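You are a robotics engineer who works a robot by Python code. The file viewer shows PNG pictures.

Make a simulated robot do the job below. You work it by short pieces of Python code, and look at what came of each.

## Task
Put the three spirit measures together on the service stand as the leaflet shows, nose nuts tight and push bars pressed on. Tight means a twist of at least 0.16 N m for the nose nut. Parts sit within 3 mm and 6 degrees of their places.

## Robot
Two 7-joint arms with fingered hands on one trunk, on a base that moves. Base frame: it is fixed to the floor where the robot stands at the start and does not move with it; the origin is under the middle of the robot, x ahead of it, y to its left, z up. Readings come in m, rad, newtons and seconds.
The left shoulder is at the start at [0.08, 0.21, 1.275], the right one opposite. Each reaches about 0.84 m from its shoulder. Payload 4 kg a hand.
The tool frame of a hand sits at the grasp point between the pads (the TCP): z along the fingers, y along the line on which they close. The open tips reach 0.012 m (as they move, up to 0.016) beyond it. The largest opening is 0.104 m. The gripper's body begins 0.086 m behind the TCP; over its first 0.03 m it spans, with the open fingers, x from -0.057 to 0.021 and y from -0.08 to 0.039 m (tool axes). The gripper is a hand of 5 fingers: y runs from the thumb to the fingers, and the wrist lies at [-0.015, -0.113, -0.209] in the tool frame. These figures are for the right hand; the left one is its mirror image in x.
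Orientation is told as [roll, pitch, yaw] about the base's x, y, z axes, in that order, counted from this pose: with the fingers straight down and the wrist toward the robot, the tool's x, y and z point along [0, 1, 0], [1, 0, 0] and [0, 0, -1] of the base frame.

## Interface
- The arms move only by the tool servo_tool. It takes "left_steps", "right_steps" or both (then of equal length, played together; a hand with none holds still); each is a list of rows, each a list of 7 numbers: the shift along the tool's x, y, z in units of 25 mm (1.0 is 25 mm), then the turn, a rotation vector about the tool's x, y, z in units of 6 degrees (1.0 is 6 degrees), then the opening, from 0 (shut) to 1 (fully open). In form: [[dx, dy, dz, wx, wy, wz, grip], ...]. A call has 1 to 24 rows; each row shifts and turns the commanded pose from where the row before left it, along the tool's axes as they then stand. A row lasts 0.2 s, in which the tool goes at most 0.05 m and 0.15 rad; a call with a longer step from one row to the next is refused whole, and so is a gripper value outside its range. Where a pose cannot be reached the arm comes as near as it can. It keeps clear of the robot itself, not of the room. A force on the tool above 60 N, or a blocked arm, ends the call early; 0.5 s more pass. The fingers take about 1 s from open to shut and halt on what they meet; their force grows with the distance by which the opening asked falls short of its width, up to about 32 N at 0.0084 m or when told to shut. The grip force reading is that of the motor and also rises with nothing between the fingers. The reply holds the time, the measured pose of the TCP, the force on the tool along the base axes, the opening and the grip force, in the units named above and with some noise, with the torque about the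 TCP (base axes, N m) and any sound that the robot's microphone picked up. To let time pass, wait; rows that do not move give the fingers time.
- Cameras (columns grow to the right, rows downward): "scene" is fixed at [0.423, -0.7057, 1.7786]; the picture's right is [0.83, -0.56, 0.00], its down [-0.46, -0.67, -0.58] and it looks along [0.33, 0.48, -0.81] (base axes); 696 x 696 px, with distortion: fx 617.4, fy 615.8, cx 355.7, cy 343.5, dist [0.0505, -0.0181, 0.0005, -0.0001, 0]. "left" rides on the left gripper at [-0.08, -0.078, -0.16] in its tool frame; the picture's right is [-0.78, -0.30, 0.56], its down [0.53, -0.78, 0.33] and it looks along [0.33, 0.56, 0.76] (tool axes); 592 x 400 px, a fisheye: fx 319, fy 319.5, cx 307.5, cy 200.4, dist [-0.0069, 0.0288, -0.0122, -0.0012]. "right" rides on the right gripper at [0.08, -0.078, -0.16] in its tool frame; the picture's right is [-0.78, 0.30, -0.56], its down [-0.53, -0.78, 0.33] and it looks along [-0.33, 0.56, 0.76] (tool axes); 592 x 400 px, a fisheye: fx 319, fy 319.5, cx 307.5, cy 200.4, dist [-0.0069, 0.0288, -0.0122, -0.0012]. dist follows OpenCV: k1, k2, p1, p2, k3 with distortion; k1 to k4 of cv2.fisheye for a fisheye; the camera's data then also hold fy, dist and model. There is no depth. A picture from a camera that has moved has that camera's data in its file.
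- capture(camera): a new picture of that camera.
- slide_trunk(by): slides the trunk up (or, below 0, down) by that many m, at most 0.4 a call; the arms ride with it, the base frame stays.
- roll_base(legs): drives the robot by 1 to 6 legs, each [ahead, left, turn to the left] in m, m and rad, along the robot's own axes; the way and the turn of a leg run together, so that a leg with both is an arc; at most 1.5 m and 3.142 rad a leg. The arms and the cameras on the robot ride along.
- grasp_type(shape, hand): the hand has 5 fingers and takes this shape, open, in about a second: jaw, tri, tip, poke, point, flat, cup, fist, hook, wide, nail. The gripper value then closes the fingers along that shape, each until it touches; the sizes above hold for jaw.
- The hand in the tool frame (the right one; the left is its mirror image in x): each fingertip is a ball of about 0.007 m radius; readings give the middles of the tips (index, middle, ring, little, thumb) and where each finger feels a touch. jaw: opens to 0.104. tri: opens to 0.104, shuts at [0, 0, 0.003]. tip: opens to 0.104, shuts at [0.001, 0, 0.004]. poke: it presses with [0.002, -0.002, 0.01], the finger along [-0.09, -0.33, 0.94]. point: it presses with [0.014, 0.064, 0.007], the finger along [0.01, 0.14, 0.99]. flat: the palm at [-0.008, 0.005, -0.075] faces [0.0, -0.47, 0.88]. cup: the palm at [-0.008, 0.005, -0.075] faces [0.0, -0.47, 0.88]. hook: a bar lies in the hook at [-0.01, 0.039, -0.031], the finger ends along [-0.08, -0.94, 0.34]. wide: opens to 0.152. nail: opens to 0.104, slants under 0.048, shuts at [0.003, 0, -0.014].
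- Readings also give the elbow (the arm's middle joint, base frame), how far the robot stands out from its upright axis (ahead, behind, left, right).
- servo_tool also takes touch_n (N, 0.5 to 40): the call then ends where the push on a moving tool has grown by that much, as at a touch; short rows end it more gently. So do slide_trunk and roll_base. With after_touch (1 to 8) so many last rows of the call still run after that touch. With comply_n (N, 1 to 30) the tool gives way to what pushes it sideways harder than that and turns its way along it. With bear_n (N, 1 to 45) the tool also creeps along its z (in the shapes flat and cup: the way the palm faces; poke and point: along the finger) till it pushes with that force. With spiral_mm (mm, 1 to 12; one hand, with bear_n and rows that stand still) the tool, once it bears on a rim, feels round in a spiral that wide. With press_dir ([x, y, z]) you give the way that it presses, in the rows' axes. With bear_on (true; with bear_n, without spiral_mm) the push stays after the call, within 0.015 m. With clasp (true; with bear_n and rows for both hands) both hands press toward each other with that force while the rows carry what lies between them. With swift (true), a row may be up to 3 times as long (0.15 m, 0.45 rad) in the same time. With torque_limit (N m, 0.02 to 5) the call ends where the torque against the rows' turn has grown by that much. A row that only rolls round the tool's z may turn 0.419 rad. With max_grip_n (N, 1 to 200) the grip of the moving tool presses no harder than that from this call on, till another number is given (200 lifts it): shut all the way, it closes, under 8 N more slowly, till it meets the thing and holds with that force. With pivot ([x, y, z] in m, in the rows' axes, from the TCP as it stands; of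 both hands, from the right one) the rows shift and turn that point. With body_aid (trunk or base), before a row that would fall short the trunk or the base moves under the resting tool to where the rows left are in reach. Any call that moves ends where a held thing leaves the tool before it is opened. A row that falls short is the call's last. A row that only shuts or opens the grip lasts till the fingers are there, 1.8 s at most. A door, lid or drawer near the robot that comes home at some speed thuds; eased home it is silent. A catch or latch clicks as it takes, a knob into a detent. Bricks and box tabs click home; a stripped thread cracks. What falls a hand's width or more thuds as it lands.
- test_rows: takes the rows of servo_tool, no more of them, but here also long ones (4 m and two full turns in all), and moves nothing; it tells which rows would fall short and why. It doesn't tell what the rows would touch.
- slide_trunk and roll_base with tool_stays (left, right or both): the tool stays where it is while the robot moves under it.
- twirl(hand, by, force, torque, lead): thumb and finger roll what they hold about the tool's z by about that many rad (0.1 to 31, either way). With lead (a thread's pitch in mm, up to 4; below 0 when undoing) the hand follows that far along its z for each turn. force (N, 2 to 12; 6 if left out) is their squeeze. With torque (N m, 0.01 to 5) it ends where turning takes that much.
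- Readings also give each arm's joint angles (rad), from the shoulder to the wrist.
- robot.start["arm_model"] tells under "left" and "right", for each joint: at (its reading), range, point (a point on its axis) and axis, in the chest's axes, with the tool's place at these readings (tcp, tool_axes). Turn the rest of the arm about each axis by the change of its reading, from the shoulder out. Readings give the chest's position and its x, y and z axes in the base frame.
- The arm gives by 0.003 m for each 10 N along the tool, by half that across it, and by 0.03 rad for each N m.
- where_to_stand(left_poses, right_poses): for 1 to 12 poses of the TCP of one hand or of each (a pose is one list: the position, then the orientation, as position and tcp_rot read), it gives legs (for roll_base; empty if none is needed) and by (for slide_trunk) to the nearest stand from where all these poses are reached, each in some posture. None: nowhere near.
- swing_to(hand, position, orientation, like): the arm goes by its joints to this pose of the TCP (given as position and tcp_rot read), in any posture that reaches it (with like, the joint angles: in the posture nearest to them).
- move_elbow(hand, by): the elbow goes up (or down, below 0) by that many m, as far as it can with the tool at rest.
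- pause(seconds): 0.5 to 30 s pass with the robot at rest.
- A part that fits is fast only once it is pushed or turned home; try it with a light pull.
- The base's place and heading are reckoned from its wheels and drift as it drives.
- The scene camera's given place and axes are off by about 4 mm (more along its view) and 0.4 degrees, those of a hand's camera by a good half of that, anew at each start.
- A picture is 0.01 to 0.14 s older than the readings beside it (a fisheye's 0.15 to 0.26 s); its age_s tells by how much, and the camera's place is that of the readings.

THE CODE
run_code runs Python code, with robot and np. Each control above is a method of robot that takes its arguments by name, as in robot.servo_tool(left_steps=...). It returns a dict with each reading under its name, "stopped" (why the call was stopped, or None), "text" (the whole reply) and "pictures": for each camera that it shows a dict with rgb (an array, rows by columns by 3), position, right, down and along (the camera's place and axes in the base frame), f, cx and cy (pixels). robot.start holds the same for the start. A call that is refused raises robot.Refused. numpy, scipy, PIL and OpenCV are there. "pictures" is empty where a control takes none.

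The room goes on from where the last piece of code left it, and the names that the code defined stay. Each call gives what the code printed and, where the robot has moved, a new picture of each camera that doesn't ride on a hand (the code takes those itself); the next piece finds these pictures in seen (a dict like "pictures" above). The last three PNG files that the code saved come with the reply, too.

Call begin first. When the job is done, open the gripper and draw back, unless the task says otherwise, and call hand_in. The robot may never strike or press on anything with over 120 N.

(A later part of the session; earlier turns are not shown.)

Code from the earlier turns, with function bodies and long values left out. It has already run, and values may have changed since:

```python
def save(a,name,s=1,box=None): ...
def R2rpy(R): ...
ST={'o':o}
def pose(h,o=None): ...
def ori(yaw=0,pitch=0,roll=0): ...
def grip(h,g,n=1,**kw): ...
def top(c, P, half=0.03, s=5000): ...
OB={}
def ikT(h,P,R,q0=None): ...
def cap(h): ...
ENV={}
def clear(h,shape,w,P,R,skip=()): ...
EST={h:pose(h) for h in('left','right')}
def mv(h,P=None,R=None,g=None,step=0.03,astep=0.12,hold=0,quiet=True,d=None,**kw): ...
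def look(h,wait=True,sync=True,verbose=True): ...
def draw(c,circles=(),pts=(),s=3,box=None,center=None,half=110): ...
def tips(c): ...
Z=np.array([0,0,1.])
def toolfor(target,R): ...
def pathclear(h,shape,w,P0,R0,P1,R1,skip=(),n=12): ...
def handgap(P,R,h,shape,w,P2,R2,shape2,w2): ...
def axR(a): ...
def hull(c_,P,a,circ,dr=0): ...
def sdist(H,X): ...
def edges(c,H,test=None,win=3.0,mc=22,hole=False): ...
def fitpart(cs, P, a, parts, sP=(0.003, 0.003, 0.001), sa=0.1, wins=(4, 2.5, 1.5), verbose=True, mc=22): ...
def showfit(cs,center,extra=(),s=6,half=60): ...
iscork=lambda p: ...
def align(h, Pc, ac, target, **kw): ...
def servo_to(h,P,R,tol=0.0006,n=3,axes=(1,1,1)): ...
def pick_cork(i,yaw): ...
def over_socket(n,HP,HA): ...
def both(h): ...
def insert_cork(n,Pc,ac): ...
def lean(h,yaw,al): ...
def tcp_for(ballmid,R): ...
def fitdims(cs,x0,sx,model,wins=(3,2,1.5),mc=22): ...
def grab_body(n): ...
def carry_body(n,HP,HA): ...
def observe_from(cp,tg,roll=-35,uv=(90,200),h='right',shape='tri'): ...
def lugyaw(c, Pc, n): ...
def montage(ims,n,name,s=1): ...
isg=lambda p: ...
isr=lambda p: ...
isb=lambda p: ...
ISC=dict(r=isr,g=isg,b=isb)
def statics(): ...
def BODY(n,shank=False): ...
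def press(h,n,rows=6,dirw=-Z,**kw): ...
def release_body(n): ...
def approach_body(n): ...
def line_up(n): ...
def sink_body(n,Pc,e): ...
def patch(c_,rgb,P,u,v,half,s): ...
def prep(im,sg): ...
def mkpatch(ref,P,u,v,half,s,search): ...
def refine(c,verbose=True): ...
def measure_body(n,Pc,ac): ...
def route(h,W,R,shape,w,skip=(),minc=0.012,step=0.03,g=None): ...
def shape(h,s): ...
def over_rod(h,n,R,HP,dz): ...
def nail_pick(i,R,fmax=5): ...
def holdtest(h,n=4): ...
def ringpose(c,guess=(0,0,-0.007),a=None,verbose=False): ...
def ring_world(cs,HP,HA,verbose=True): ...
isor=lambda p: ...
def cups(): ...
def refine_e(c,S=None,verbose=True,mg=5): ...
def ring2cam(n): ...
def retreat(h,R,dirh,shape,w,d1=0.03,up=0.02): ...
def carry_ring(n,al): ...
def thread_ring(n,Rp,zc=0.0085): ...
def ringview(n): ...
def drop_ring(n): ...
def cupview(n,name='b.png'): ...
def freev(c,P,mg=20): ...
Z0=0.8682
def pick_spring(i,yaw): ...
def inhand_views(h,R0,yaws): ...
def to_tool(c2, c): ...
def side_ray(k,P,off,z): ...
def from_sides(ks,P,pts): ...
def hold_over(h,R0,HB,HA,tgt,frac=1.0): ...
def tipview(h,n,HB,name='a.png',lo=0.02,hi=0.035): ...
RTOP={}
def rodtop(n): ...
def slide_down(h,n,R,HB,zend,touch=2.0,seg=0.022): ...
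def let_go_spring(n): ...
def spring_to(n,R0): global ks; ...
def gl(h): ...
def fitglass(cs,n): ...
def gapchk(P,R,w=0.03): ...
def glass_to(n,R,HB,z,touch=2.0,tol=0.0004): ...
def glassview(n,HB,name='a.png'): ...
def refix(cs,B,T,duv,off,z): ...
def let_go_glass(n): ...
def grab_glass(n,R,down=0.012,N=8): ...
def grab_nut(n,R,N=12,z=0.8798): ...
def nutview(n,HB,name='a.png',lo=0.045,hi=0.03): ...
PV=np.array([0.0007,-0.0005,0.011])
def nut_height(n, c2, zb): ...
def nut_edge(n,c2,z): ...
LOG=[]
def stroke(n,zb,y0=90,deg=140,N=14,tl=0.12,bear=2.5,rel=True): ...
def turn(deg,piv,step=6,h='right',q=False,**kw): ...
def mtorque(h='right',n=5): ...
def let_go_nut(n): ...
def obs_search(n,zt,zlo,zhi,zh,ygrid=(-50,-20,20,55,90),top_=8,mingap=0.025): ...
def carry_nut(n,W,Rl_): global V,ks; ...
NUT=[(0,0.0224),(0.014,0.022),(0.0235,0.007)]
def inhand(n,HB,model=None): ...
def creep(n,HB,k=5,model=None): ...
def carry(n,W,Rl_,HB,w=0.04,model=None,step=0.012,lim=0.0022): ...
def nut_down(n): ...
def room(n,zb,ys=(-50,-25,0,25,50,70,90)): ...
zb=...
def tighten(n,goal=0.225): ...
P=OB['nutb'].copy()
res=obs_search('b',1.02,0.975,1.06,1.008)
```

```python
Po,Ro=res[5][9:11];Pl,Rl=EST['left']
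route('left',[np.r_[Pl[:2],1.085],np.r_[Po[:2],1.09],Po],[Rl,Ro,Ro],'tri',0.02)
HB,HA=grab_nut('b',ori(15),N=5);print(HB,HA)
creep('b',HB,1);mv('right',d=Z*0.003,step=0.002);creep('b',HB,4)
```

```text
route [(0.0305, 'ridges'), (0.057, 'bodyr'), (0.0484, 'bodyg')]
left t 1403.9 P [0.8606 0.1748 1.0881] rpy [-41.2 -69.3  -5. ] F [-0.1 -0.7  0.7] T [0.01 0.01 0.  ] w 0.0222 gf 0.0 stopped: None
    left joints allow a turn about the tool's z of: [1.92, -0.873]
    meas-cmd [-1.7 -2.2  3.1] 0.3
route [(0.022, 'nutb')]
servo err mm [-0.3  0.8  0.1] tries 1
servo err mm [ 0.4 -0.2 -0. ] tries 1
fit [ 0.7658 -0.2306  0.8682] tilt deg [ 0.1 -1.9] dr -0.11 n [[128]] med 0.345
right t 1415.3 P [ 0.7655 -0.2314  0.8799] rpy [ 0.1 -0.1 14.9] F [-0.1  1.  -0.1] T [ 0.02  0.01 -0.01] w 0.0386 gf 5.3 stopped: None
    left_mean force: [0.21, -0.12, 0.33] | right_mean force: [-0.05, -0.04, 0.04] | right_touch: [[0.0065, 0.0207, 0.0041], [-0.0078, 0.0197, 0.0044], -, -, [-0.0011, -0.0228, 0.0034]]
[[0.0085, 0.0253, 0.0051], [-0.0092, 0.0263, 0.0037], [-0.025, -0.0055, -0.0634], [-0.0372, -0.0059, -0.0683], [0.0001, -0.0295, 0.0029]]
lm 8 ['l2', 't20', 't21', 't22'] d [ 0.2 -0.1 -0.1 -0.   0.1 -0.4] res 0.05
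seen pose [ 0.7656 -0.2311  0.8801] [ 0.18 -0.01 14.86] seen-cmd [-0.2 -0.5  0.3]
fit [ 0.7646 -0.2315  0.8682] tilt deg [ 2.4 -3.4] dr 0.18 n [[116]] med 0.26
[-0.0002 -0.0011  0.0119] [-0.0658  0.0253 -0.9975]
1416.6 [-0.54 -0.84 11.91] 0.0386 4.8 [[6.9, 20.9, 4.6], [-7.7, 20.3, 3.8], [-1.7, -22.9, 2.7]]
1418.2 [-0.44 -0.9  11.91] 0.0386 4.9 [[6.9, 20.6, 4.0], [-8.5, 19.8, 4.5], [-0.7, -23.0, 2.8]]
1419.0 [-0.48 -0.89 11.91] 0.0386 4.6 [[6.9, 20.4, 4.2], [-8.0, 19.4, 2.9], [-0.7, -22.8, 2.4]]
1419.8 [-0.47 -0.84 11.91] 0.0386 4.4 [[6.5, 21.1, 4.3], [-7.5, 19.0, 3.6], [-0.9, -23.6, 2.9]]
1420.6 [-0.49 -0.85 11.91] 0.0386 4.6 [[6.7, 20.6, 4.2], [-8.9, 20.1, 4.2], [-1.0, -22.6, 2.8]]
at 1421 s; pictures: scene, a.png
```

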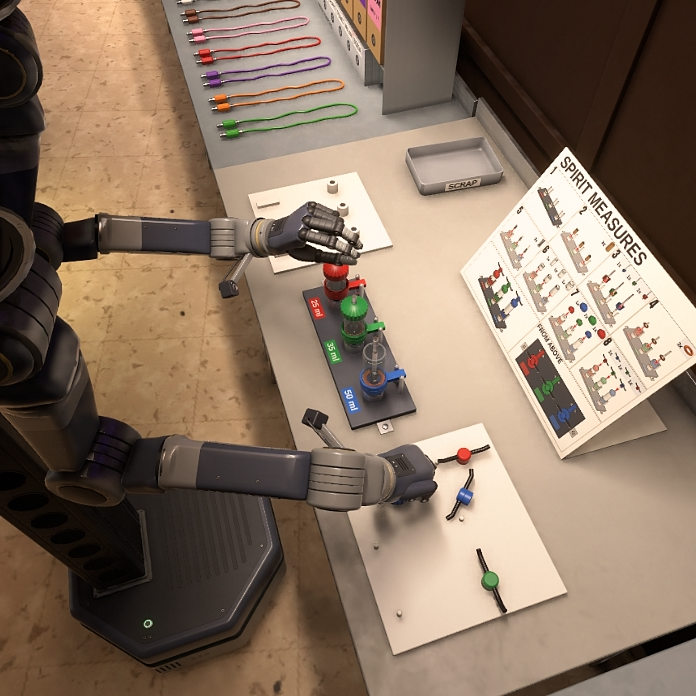

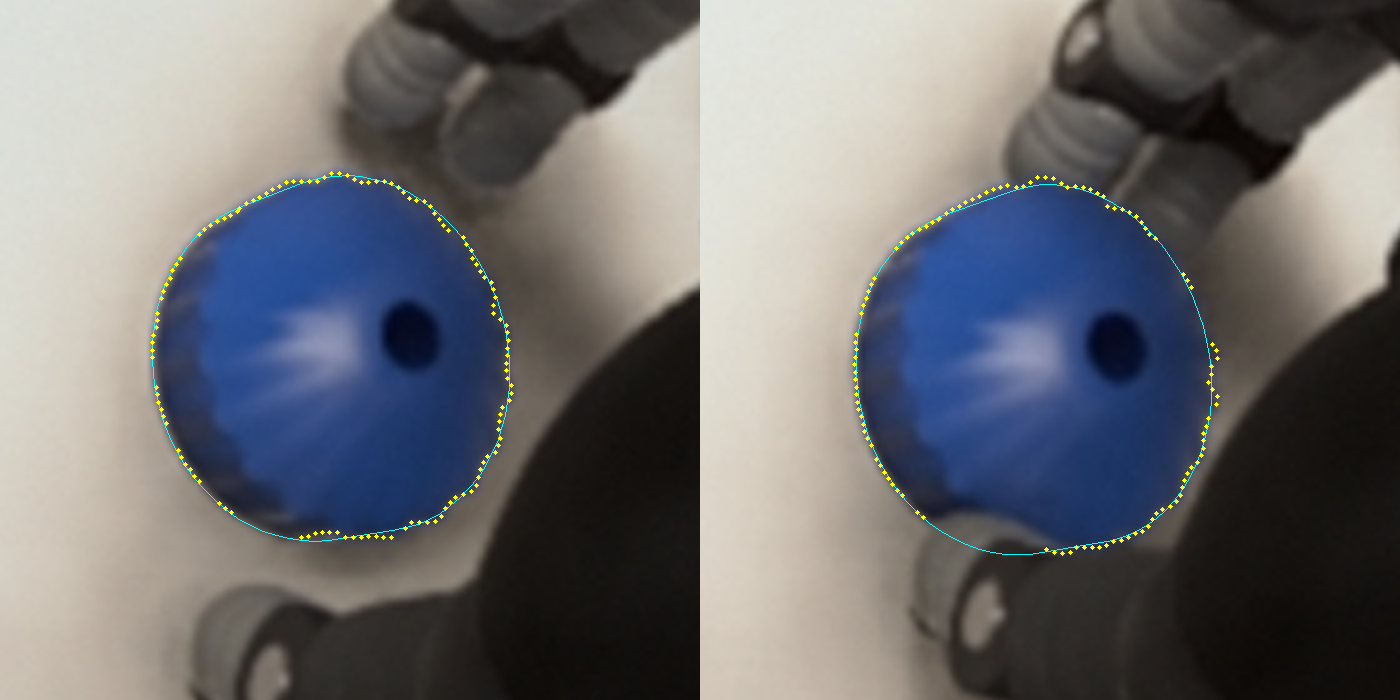

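```python
del ENV['nutb'];HB=np.array([-0.0005,-0.0009,0.0119]);mv('right',d=Z*0.008,step=0.004);P=EST['right'][0]
T=np.r_[RTOP['b'][:2],1.06];Rn=ori(30)
ok=carry('b',[[P[0],P[1],0.915],[0.78,-0.165,0.94],[0.785,-0.14,1.062],T],[ori(15),ori(20),Rn,Rn],HB);assert ok
cs=both('right');Pt,Rt=EST['right'];Pc,ac=fitpart(cs,Pt+Rt@HB,Z,[(NUT,ISC['b'])],sP=(.003,.003,.002));HB=Rt.T@(Pc-Pt);print(HB,Rt.T@ac)
montage(showfit(cs,Pc+Z*0.01,s=5,half=60),2,'b.png')
servo_to('right',RTOP['b']+Z*0.0035-Rn@HB,Rn,0.0005,4);cs=nutview('b',HB);print(inhand('b',HB))
```

```text
route [(0.0131, 'table')]
1422.4 [-0.4  -0.92 11.9 ] 0.0382 4.4
route [(0.037, 'table')]
1424.3 [-0.37 -0.8  11.9 ] 0.0382 5.0
route [(0.0505, 'glb')]
1426.8 [-1.09 -0.86 11.91] 0.0383 4.9
route [(0.0194, 'bodyb')]
1428.6 [-1.11 -0.9  11.91] 0.0383 4.7
fit [ 0.7868 -0.0575  1.0483] tilt deg [-0.5 -2.1] dr -0.11 n [[125], [66]] med 0.295
[-0.0007 -0.0009  0.0115] [-0.0313 -0.0275 -0.9991]
servo err mm [-0.   0.3 -0.2] tries 3
rel [ 0.1 -0.5  3.8] [25, 9] [-0.1  0.1 29.8]
[-0.0004 -0.0012  0.0115]
at 1434 s; pictures: scene, b.png, a.png
```

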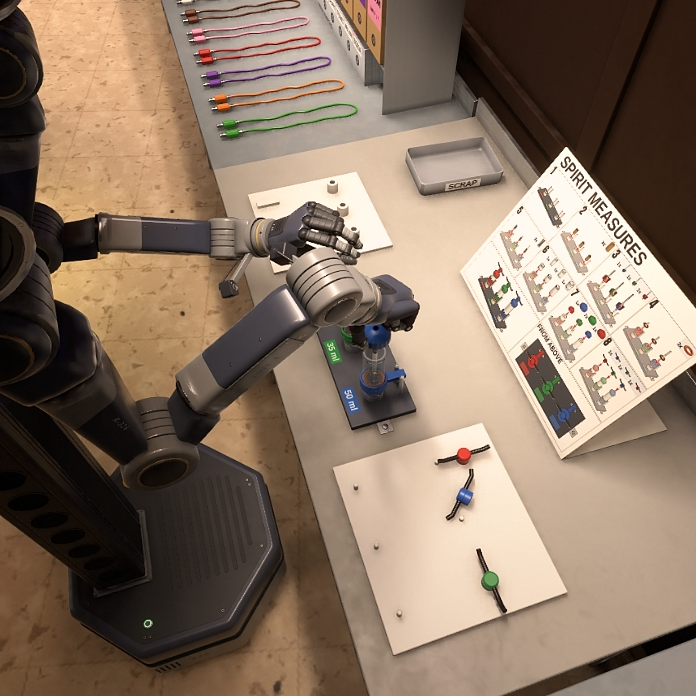

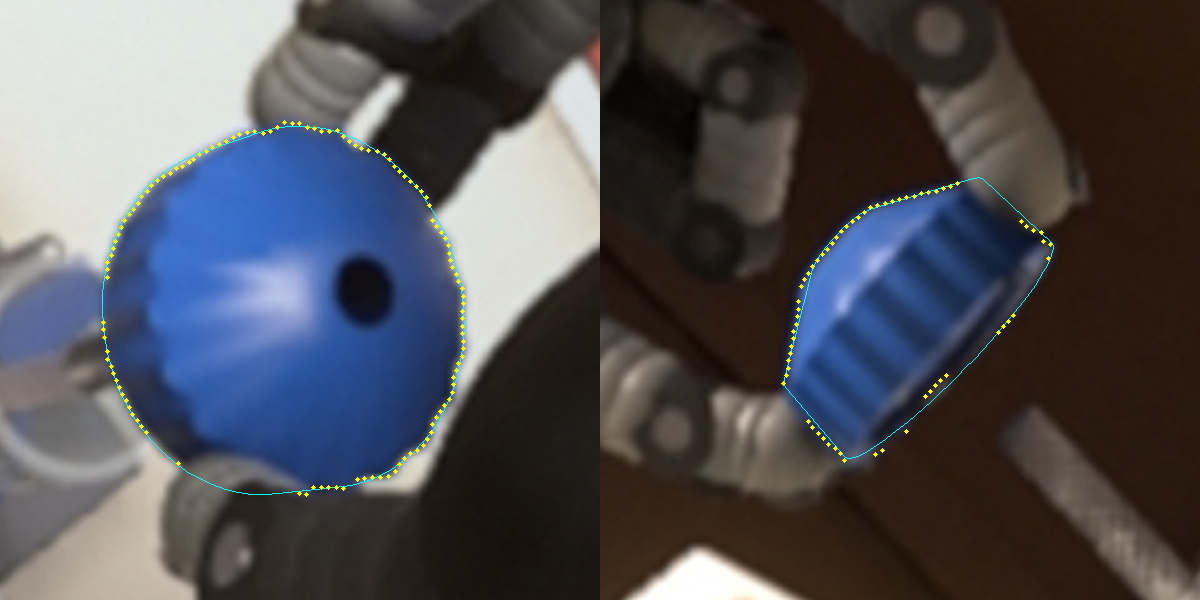

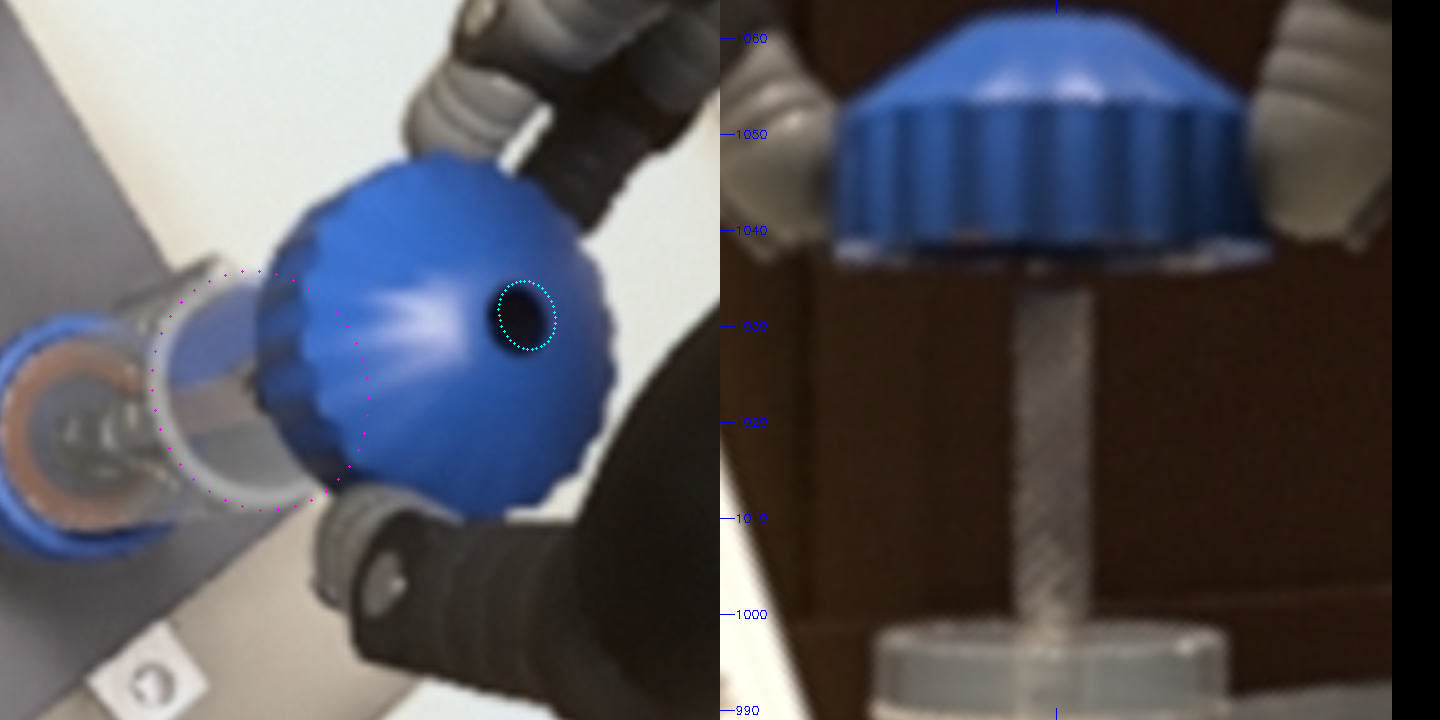

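```python
o=mv('right',d=[0.0,0.0003,-0.016],step=0.001,touch_n=1.8,quiet=False);cs=nutview('b',HB,'b.png')
if not o['stopped']:cs=nut_down('b')
```

```text
right t 1437.5 P [ 0.7875 -0.0563  1.0347] rpy [-0.2  0.1 29.9] F [ 0.7 -0.6 -0.4] T [-0.01  0.01  0.02] w 0.038 gf 4.5 stopped: None
    right_touch: [[0.006, 0.0199, 0.0037], [-0.0075, 0.0203, 0.0041], -, -, [-0.0014, -0.0235, 0.0024]] | right joints allow a turn about the tool's z of: [3.665, -3.316]
    meas-cmd [-0.1  0.2  1.4] 0.13
rel [  0.2   0.7 -11.3] [29, 9] [-0.1  0.1 29.8]
right t 1440.2 P [ 0.7878 -0.0577  1.0217] rpy [-0.2  0.1 29.9] F [-0.1 -0.2 -0.4] T [0.04 0.03 0.02] w 0.0372 gf 5.0 stopped: None
    right_touch: [[0.0058, 0.0212, 0.0043], [-0.009, 0.0198, 0.0042], -, -, [-0.0008, -0.0229, 0.0029]] | right joints allow a turn about the tool's z of: [3.665, -3.316]
    meas-cmd [ 0.3 -1.4 -0.4] 0.13
lm 29 ['l0', 'l1', 'l2', 't00', 't01', 't02', 't10', 't11', 't12', 't20', 't21', 't22'] d [ 0.2  0.1  0.1  0.9  0.8 -0.6] res 0.06
seen pose [ 0.7871 -0.0565  1.0221] [-0.05  0.1  29.86] seen-cmd [-0.4 -0.2 -0.1]
[0.0004 0.0002 0.    ]
right t 1443.9 P [ 0.7863 -0.0581  1.0121] rpy [-0.2  0.  29.9] F [ 0.6 -0.   1.3] T [ 0.05 -0.02  0.02] w 0.0368 gf 5.1 stopped: None
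    right_touch: [[0.0067, 0.0212, 0.0041], [-0.0077, 0.0198, 0.0044], -, -, [-0.0009, -0.0224, 0.0028]] | right joints allow a turn about the tool's z of: [3.665, -3.316]
    meas-cmd [-1.2 -1.8  3. ] 0.16
rel [ -0.8  -0.8 -34.3] [30, 9] [-0.1  0.1 29.8]
at 1444 s; pictures: scene, b.png, a.png
```

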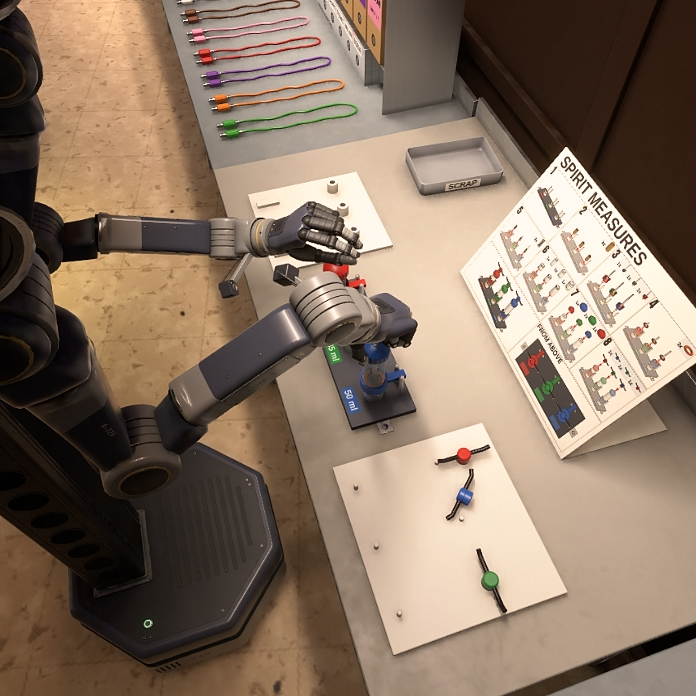

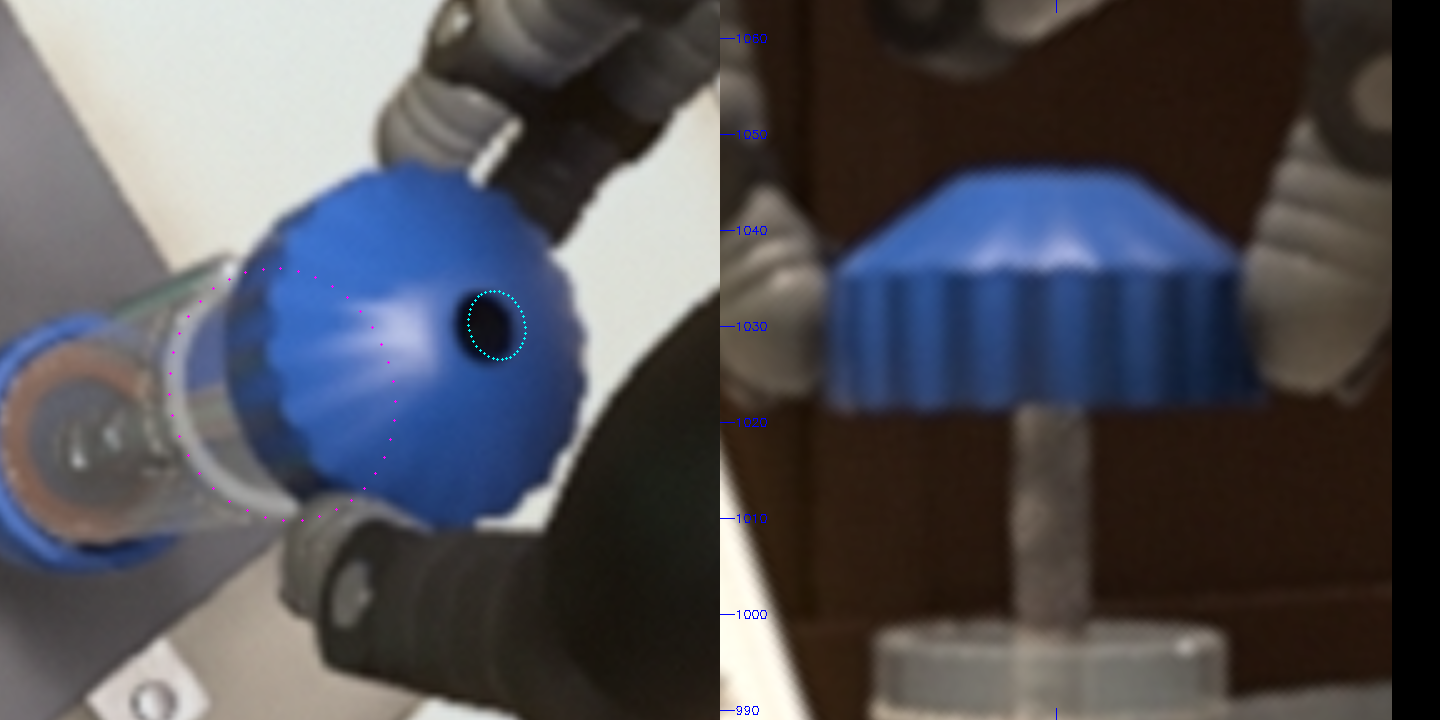

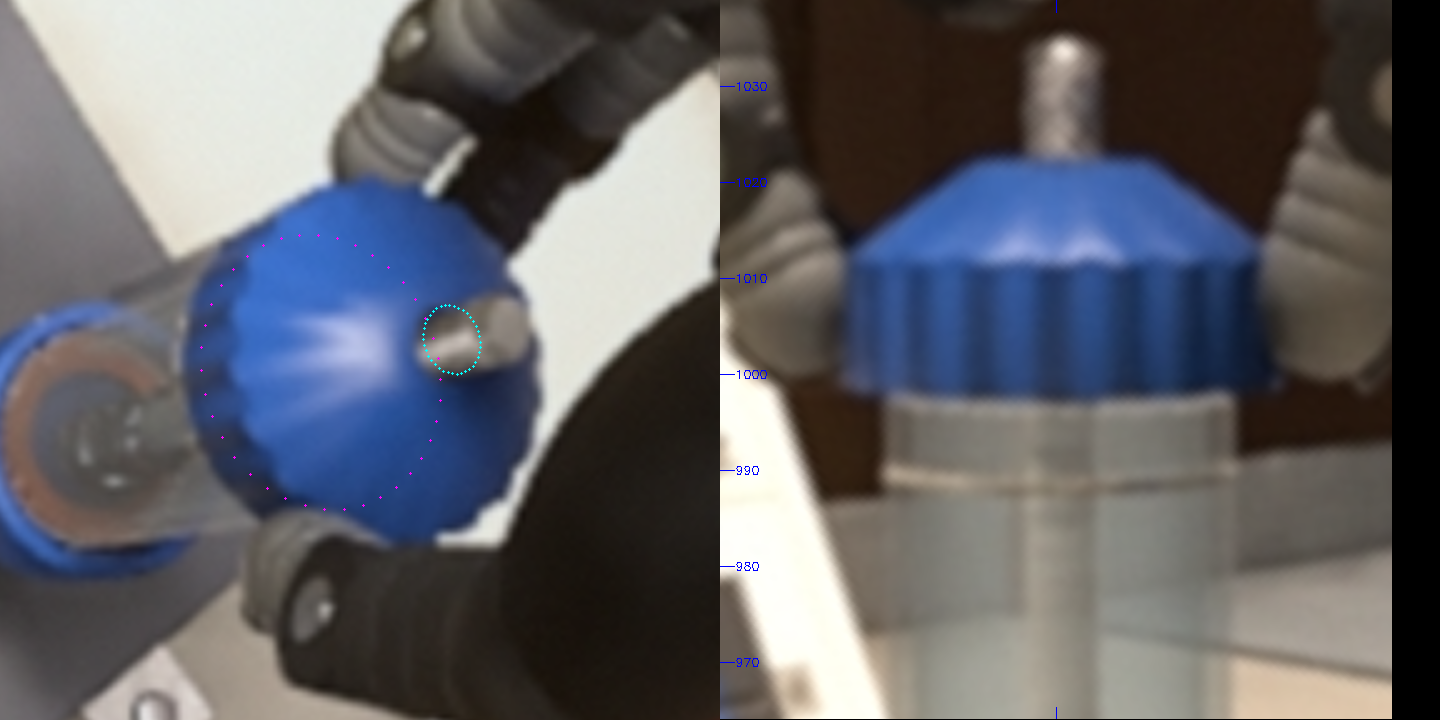

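```python
g_,c_=room('b',0.995);assert g_>0.02 and c_>0.01
mv('right',d=[0.0007,0.0008,0],step=0.001)
grip('right',0.0,2,max_grip_n=12);o=press('right',3,4)
o=turn(75,HB,bear_n=3,torque_limit=0.12)
if not o['stopped']:
    grip('right',0.56,3);zb=0.9992
    for k in range(3):
        o=stroke('b',zb);zb-=0.00058
        if o['stopped']:break
print(LOG[14:])
```

```text
(-50, 0.035, (np.float64(0.0543), 'nutOng'), 0.51)
(-25, 0.035, (np.float64(0.0671), 'stand'), 0.52)
(0, 0.066, (np.float64(0.0671), 'stand'), 0.63)
(25, 0.088, (np.float64(0.0591), 'nutOng'), 0.69)
(50, 0.075, (np.float64(0.0461), 'nutOng'), 0.85)
(70, 0.07, (np.float64(0.0406), 'nutOng'), 0.84)
(90, 0.07, (np.float64(0.041), 'nutOng'), 0.75)
right t 1446.7 P [ 0.7874 -0.0564  1.0112] rpy [-0.2  0.1 29.9] F [-0.6  0.3  2.5] T [-0.03  0.06  0.  ] w 0.0374 gf 11.7 stopped: None
    left_mean force: [-0.01, -0.13, -0.41] | right_mean force: [-0.2, -0.35, 2.6] | right_touch: [[0.0067, 0.0194, 0.0032], [-0.0087, 0.0206, 0.0048], -, -, [0.0005, -0.023, 0.0023]] | right joints allow a turn about the tool's z of: [3.665, -3.316]
right t 1449.8 P [ 0.7886 -0.0559  1.0107] rpy [  0.1   0.1 -45.1] F [ 0.2 -0.2  1.4] T [0.02 0.02 0.06] w 0.0371 gf 12.4 stopped: None
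    right_touch: [[0.007, 0.0207, 0.0047], [-0.0088, 0.0198, 0.0047], -, -, [-0.0015, -0.0229, 0.0036]] | right joints allow a turn about the tool's z of: [2.269, -4.538]
  turned 75.0 pivot moved [ 0.5  1.7 -0.5] F [ 0.2 -0.2  1.4] Tz 0.06 w 0.0371
  turned -135.4 pivot moved [ 1.8 -0.5 -0.4] F [-0.1  0.9 -1.5] Tz 0.01 w 0.058
rel [ -0.3  -0.  -34.6] [13, 9] [-0.2  0.3 89.8]
edge 998.05
  turned 139.8 pivot moved [-0.3 -0.4  0.2] F [0.4 1.2 3.1] Tz 0.05 w 0.0385
  turned -140.3 pivot moved [ 0.4 -1.9 -1.2] F [0.5 0.  0.3] Tz 0.0 w 0.0576
rel [ -0.3   0.5 -35. ] [13, 9] [-0.1  0.1 90. ]
edge 997.47
  turned 140.0 pivot moved [-1.5  0.3 -1.4] F [-0.5  0.7  3.5] Tz 0.01 w 0.037
  turned -140.2 pivot moved [ 0.4 -1.8 -0.3] F [ 0.4  0.1 -0.6] Tz -0.03 w 0.0573
rel [ -0.4  -0.1 -36. ] [13, 8] [ 0.   0.  89.9]
edge 996.69
  turned 140.1 pivot moved [-0.4 -0.2  0.2] F [-0.4 -0.4  2.5] Tz 0.02 w 0.0378
[('b', np.float64(998.05)), ('b', np.float64(997.47)), ('b', np.float64(996.69))]
at 1496 s; pictures: scene, a.png
```

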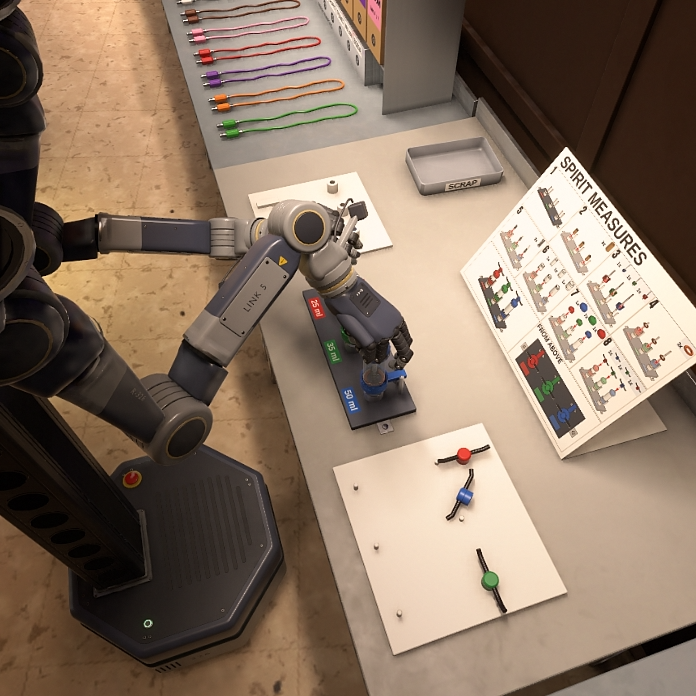

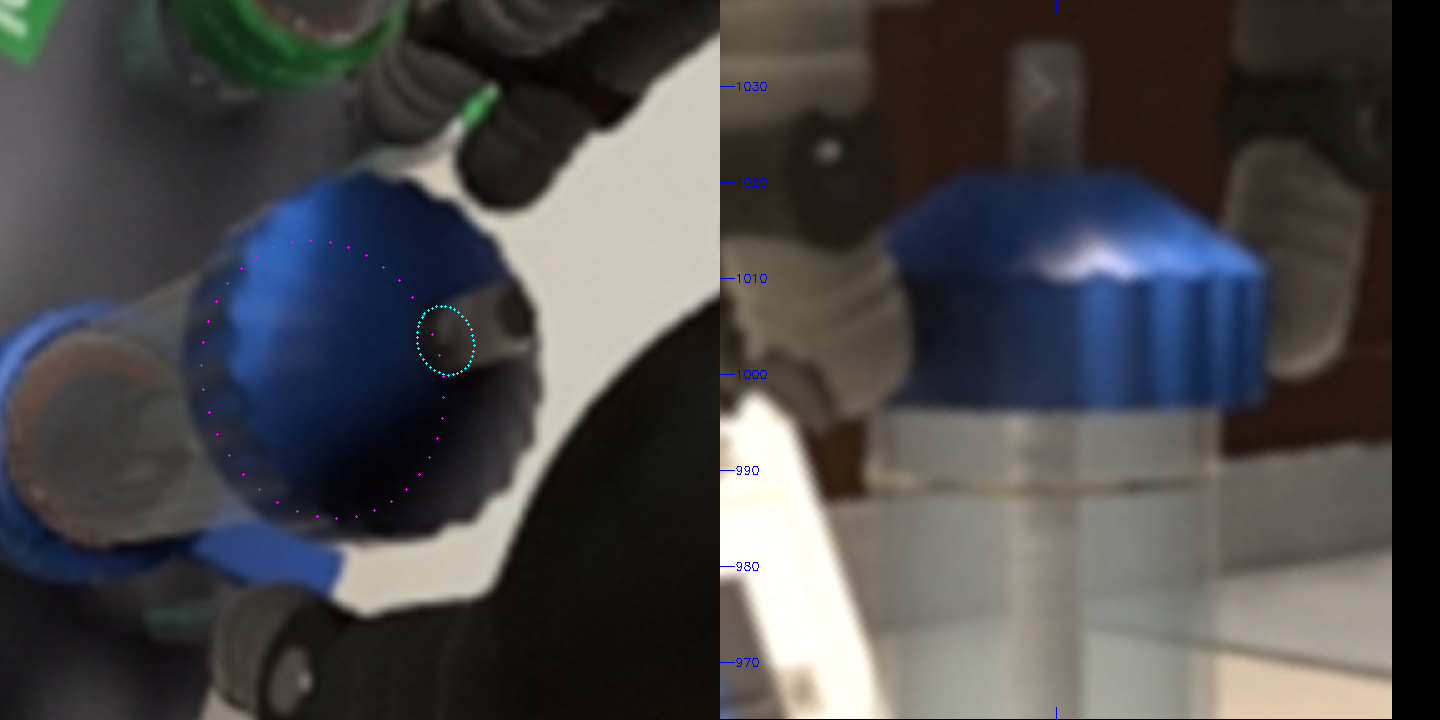

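```python
for k in range(6):
    o=stroke('b',zb);zb-=0.00058
    if o['stopped']:break
print(LOG[14:]);print(mtorque())
```

```text
turned -140.5 pivot moved [ 0.3 -2.1  0.6] F [-0.2 -0.1 -0.1] Tz 0.0 w 0.0576
rel [ -0.8   0.4 -36.8] [13, 9] [-0.  -0.1 90.2]
edge 996.21
  turned 140.1 pivot moved [ 0.5  0.1 -0.4] F [0.4 0.4 1.8] Tz 0.03 w 0.0373
  turned -139.7 pivot moved [ 0.3 -0.8 -1.8] F [-0.1  0.8  0.6] Tz 0.01 w 0.0583
rel [  0.1   0.3 -36.9] [13, 9] [ 0.1  0.4 90.2]
edge 995.78
  turned 140.0 pivot moved [ 0.4  0.1 -2.4] F [ 0.3 -0.2  1.1] Tz 0.03 w 0.037
  turned -139.7 pivot moved [ 0.9 -1.7 -0.7] F [0.8 0.3 0.5] Tz 0.01 w 0.0582
rel [ -0.3   0.1 -38.6] [13, 9] [ 0.2  0.1 90. ]
edge 995.4
  turned 140.1 pivot moved [ 1.8  0.9 -1.5] F [0.2 0.6 2.2] Tz 0.03 w 0.0355
  turned -140.4 pivot moved [ 0.2 -1.2 -0.7] F [-0.6 -1.3 -0.3] Tz 0.0 w 0.0589
rel [ -0.4  -0.4 -38.1] [13, 9] [ 0.2 -0.  90. ]
edge 994.67
  turned 140.1 pivot moved [-1.5  0.4 -0.3] F [ 0.2 -0.1  1.4] Tz 0.02 w 0.0356
  turned -140.4 pivot moved [ 0.9 -0.  -0.5] F [ 0.4  0.9 -0.2] Tz -0.01 w 0.0589
rel [ -0.9  -0.7 -39.6] [13, 9] [-0.1  0.  90.1]
edge 994.19
right t 1563.1 P [ 0.7882 -0.0571  1.0045] rpy [ 0.1 -0.2 67.2] F [0.2 1.3 3.1] T [0.03 0.02 0.11] w 0.0366 gf 14.2 stopped: stopped in row 5 (right hand): the torque grew by the amount asked; the commanded pose is now the measured one
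    right_touch: [[0.0093, 0.0199, 0.0036], [-0.0071, 0.0215, 0.005], -, -, [-0.0009, -0.0226, 0.0026]] | right joints allow a turn about the tool's z of: [4.363, -2.618] | stopped in row 5 (right hand): the torque grew by the amount asked; the commanded pose is now the measured one
  turned 22.9 pivot moved [ 0.9  0.5 -0.6] F [0.2 1.3 3.1] Tz 0.11 w 0.0366
[('b', np.float64(998.05)), ('b', np.float64(997.47)), ('b', np.float64(996.69)), ('b', np.float64(996.21)), ('b', np.float64(995.78)), ('b', np.float64(995.4)), ('b', np.float64(994.67)), ('b', np.float64(994.19))]
(array([ 0.0154, -0.0102,  0.182 ]), array([0.3716, 0.9585, 1.6   ]))
at 1566 s; pictures: scene, a.png
```

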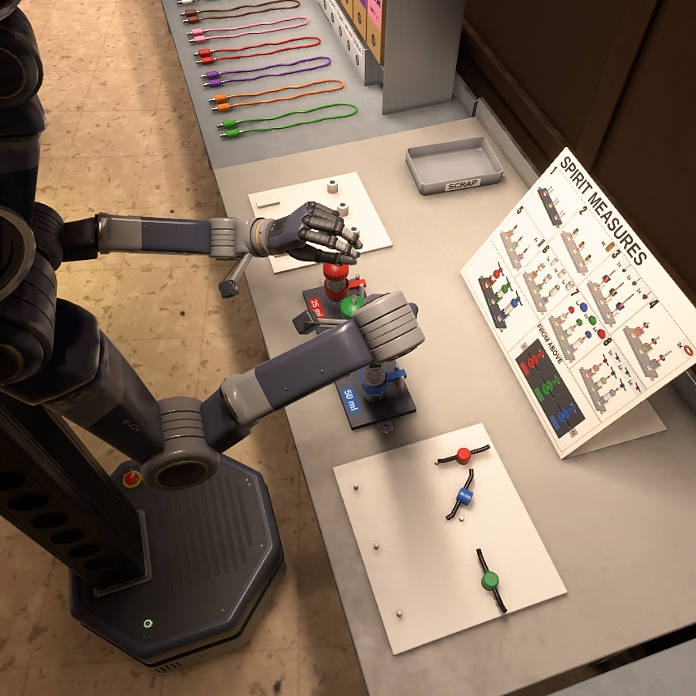

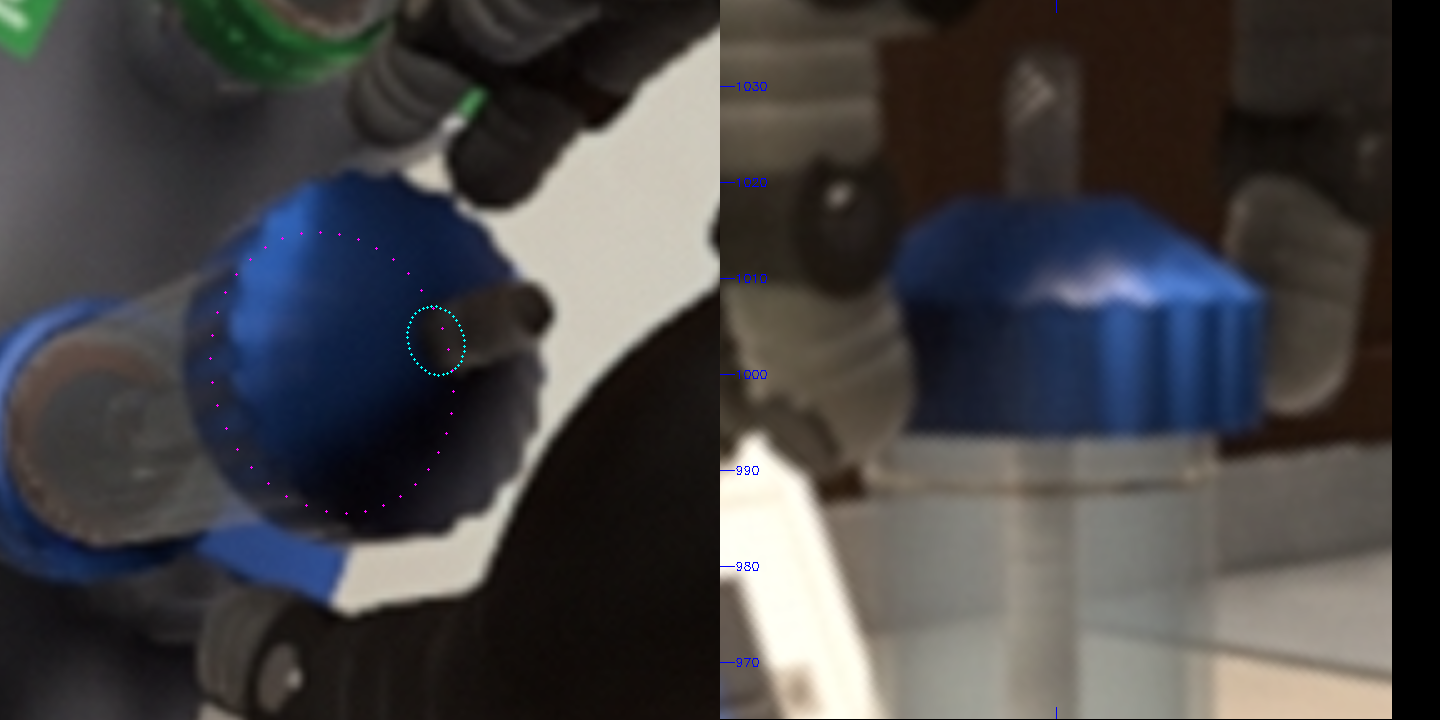

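```python
tighten('b',0.235)
```

```text
[ 0.032 -0.029  0.183] [0.4 1.  2. ] 19.7
  turned 2.9 pivot moved [-1.8  0.4  0. ] F [1.4 0.1 3.2] Tz 0.18 w 0.0344
yaw 64.5 T [-0.009 -0.005  0.178] F [0.3 0.9 3.9]
  turned 2.8 pivot moved [1.6 1.  0.3] F [-0.8  0.6  2.1] Tz 0.2 w 0.0346
yaw 61.7 T [ 0.002 -0.015  0.228] F [0.8 1.6 1.2]
  turned 2.7 pivot moved [-0.3  0.2 -0.1] F [1.  2.3 2.4] Tz 0.24 w 0.0346
yaw 58.9 T [ 0.012 -0.007  0.22 ] F [0.9 1.7 2.7]
  turned 3.5 pivot moved [ 0.5  0.1 -0.1] F [0.5 0.2 3.9] Tz 0.07 w 0.0348
yaw 55.2 T [ 0.005 -0.017  0.005] F [0.5 0.2 2.4]
  turned 4.9 pivot moved [ 0.   0.8 -0.3] F [0.6 1.  3.6] Tz 0.12 w 0.0352
yaw 50.3 T [ 0.042 -0.045  0.1  ] F [1.  0.6 2.5]
  turned 4.4 pivot moved [ 0.9  0.4 -0.7] F [0.6 2.2 2.9] Tz 0.33 w 0.0343
yaw 46.1 T [ 0.049 -0.028  0.35 ] F [0.8 2.5 1.7]
held [ 0.047 -0.018  0.404] [0.8 2.2 2. ]
at 1590 s; pictures: scene, b.png
```

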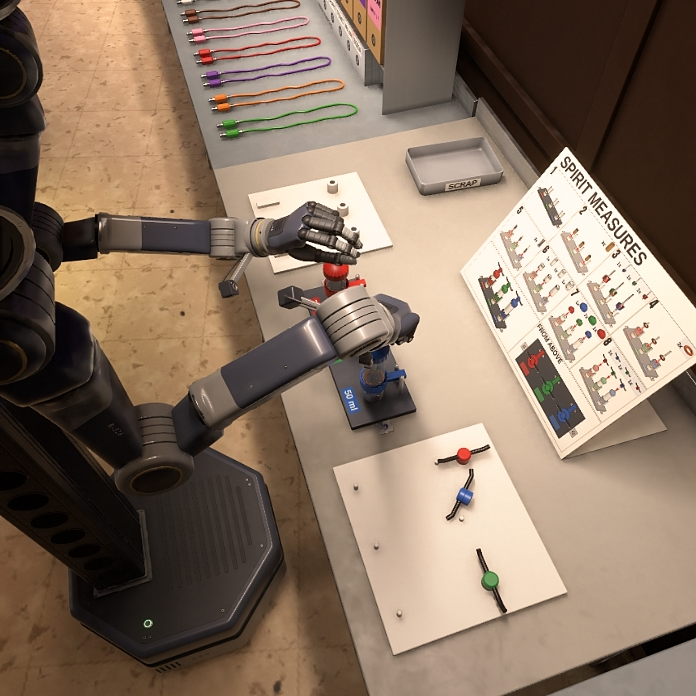

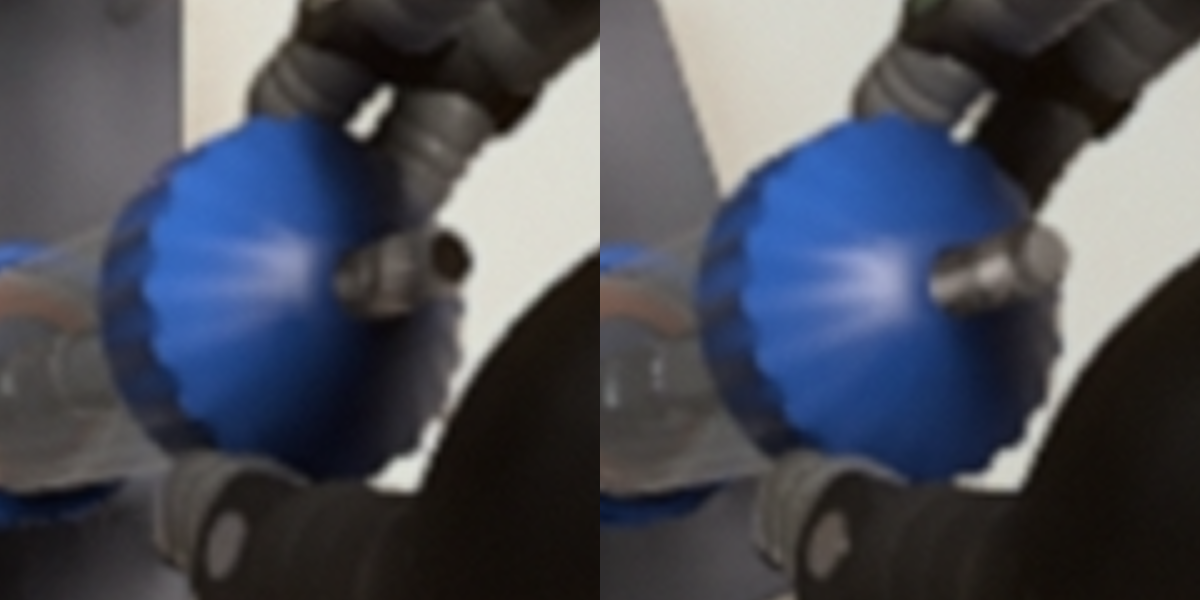

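```python
print(ST['o']['text'][-700:])
o=turn(-3,PV,step=1.5);print(mtorque(n=2))
cs=let_go_nut('b')
```

```text
ight_grip_width: 0.0336
right_gripper_force: 20.3
right_shape: tri
right_fingertips: [[0.0087, 0.0262, 0.0046], [-0.0071, 0.0236, 0.0042], [-0.0246, -0.0043, -0.0668], [-0.0373, -0.0053, -0.0693], [0.0007, -0.0279, 0.0028]]
right_touch: [[0.0081, 0.0205, 0.0054], [-0.0065, 0.0195, 0.0054], -, -, [0.0019, -0.0216, 0.0029]]
right_joint angles: [0.035, 0.265, -0.07, 1.731, 0.457, -1.503, -0.686]
right_elbow: [0.3945, -0.2776, 1.0746]
trunk travel left (down, up): [-0.743, 0.097]
robot x, y, heading: [0.3143, -0.0358, -0.276]
stands out: [0.535, 0.27, 0.281, 0.276]
chest position: [0.3188, -0.035, 1.3666]
chest axes: [[0.9608, -0.2772, -0.0016], [0.2772, 0.9608, -0.0004], [0.0017, -0.0001, 1.0]]
right t 1590.2 P [ 0.7885 -0.057   1.0056] rpy [ 0.2 -0.3 48.8] F [-0.1  2.1  2.1] T [0.03 0.02 0.36] w 0.0336 gf 19.7 stopped: None
    right_touch: [[0.0084, 0.0211, 0.0045], [-0.0074, 0.0203, 0.0038], -, -, [0.003, -0.022, 0.0028]] | right joints allow a turn about the tool's z of: [4.014, -2.967]
  turned -2.7 pivot moved [-0.4 -0.8  1.5] F [-0.1  2.1  2.1] Tz 0.36 w 0.0336
(array([ 0.0247, -0.0138,  0.33  ]), array([0.132 , 1.9092, 2.1   ]))
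right t 1592.3 P [ 0.7887 -0.0574  1.0057] rpy [ 0.2 -0.4 48.4] F [0.4 0.6 2.8] T [0.05 0.01 0.17] w 0.0363 gf 6.7 stopped: None
    left_mean force: [0.02, -0.44, 0.16] | right_mean force: [0.28, 1.51, 2.07] | right_touch: [[0.008, 0.0209, 0.0057], [-0.0057, 0.0196, 0.0057], -, -, [0.0018, -0.0231, 0.0036]] | right joints allow a turn about the tool's z of: [4.014, -2.967]
at 1597 s; pictures: scene, a.png
```

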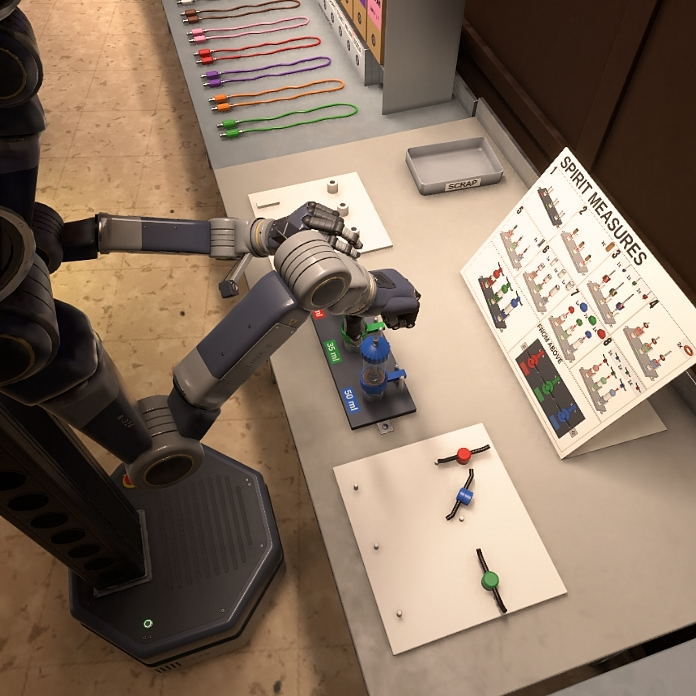

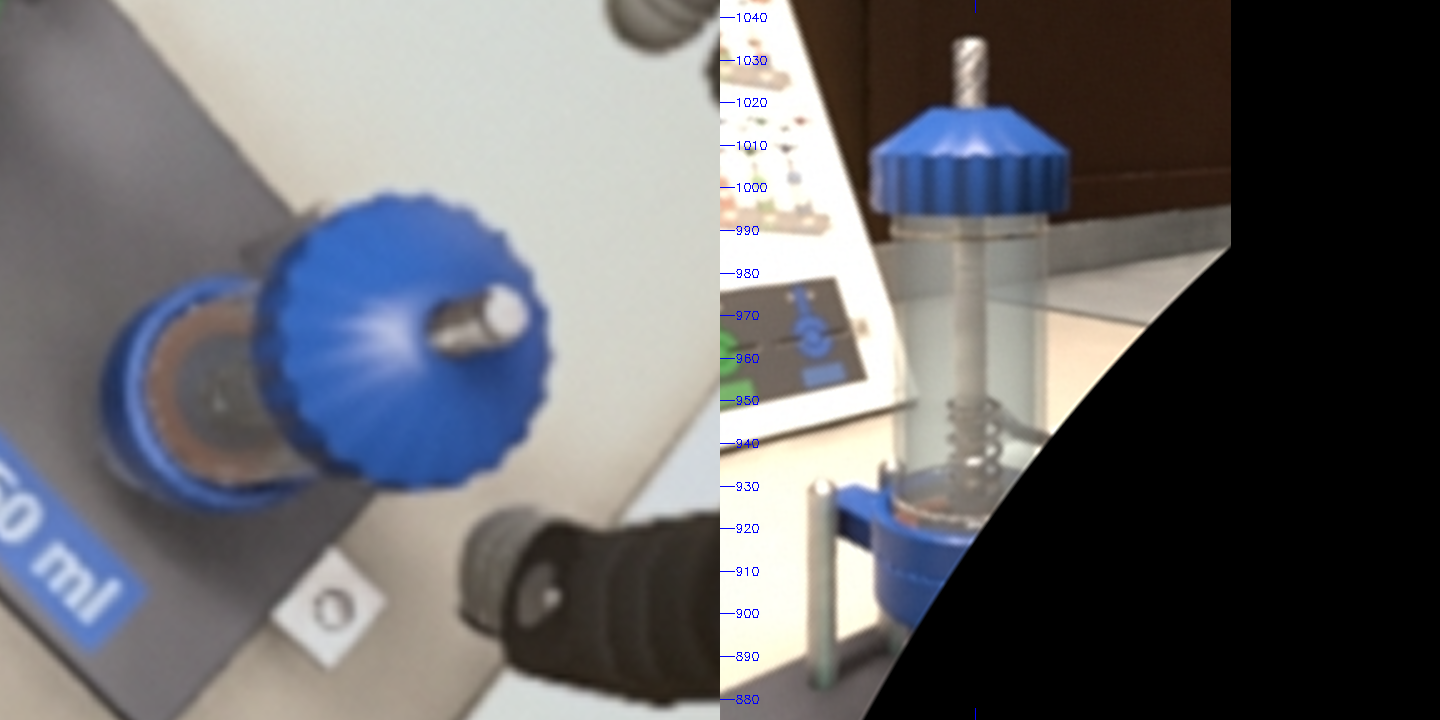

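```python
KNOWN=('time:','left_','right_','trunk travel','robot x','stands out','chest','left joints','right joints','stopped in row')
def upd(o):
    ST['o']=o
    for ln in o['text'].split('\n'):
        if ln and not ln.startswith(KNOWN):print('!!',o['time'],ln);ST.setdefault('ev',[]).append((o['time'],ln))
    return o
P=OB['barg'].copy()
route('right',[[0.81,-0.15,1.07],P+Z*0.09],[ori(10),ori(0)],'tri',0.04,g=0.36,minc=0.008)
c1=look('right')
res=obs_search('g',1.012,0.975,1.05,1.02,ygrid=(-10,0,10))
route('right',[P+Z*0.03],ori(0),'tri',0.036,minc=0.004);c2=look('right')
montage([top(c,np.r_[P[:2],0.884],0.055,6000) for c in (c1,c2)],2,'b.png');save(draw(c2,[(P,0.0105),(np.r_[P[:2],Z0],0.0105)],s=5,center=P,half=100),'a.png')
```

```text
route [(0.0267, 'bodyb'), (0.0782, 'barg')]
lm 1 [] d [-0.   0.5  0.2  0.1 -0.1  0.2] res 0.04
seen pose [ 0.8421 -0.396   0.974 ] [0.01 0.17 0.  ] seen-cmd [-1.1  1.6 -1.7]
0 (120, 0.22, 1.02, 20, (510, 200), 0.0314, 0.073, 0.69, array([0.8565, 0.1606, 1.0186]))
1 (120, 0.22, 1.02, 45, (510, 200), 0.0564, 0.044, 0.61, array([0.8464, 0.1527, 1.0673]))
2 (135, 0.22, 1.02, 45, (510, 200), 0.0444, 0.052, 0.72, array([0.8173, 0.1644, 1.0673]))
3 (150, 0.22, 1.02, 45, (510, 200), 0.0452, 0.048, 0.56, array([0.7861, 0.1681, 1.0673]))
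4 (120, 0.22, 1.02, 20, (540, 200), 0.043, 0.09, 0.72, array([0.8626, 0.1765, 1.0239]))
5 (135, 0.22, 1.02, 20, (540, 200), 0.0301, 0.096, 0.71, array([0.8267, 0.1916, 1.0239]))
6 (150, 0.22, 1.02, 20, (540, 200), 0.0307, 0.1, 0.66, array([0.7882, 0.1968, 1.0239]))
7 (120, 0.22, 0.99, 20, (510, 200), 0.0235, 0.077, 0.55, array([0.8559, 0.1617, 1.0099]))
route [(0.0216, 'barg')]
no landmarks
seen pose [ 0.8434 -0.3989  0.9164] [-0.06 -0.14  0.  ] seen-cmd [ 0.3 -1.3  0.6]
at 1603 s; pictures: scene, b.png, a.png
```

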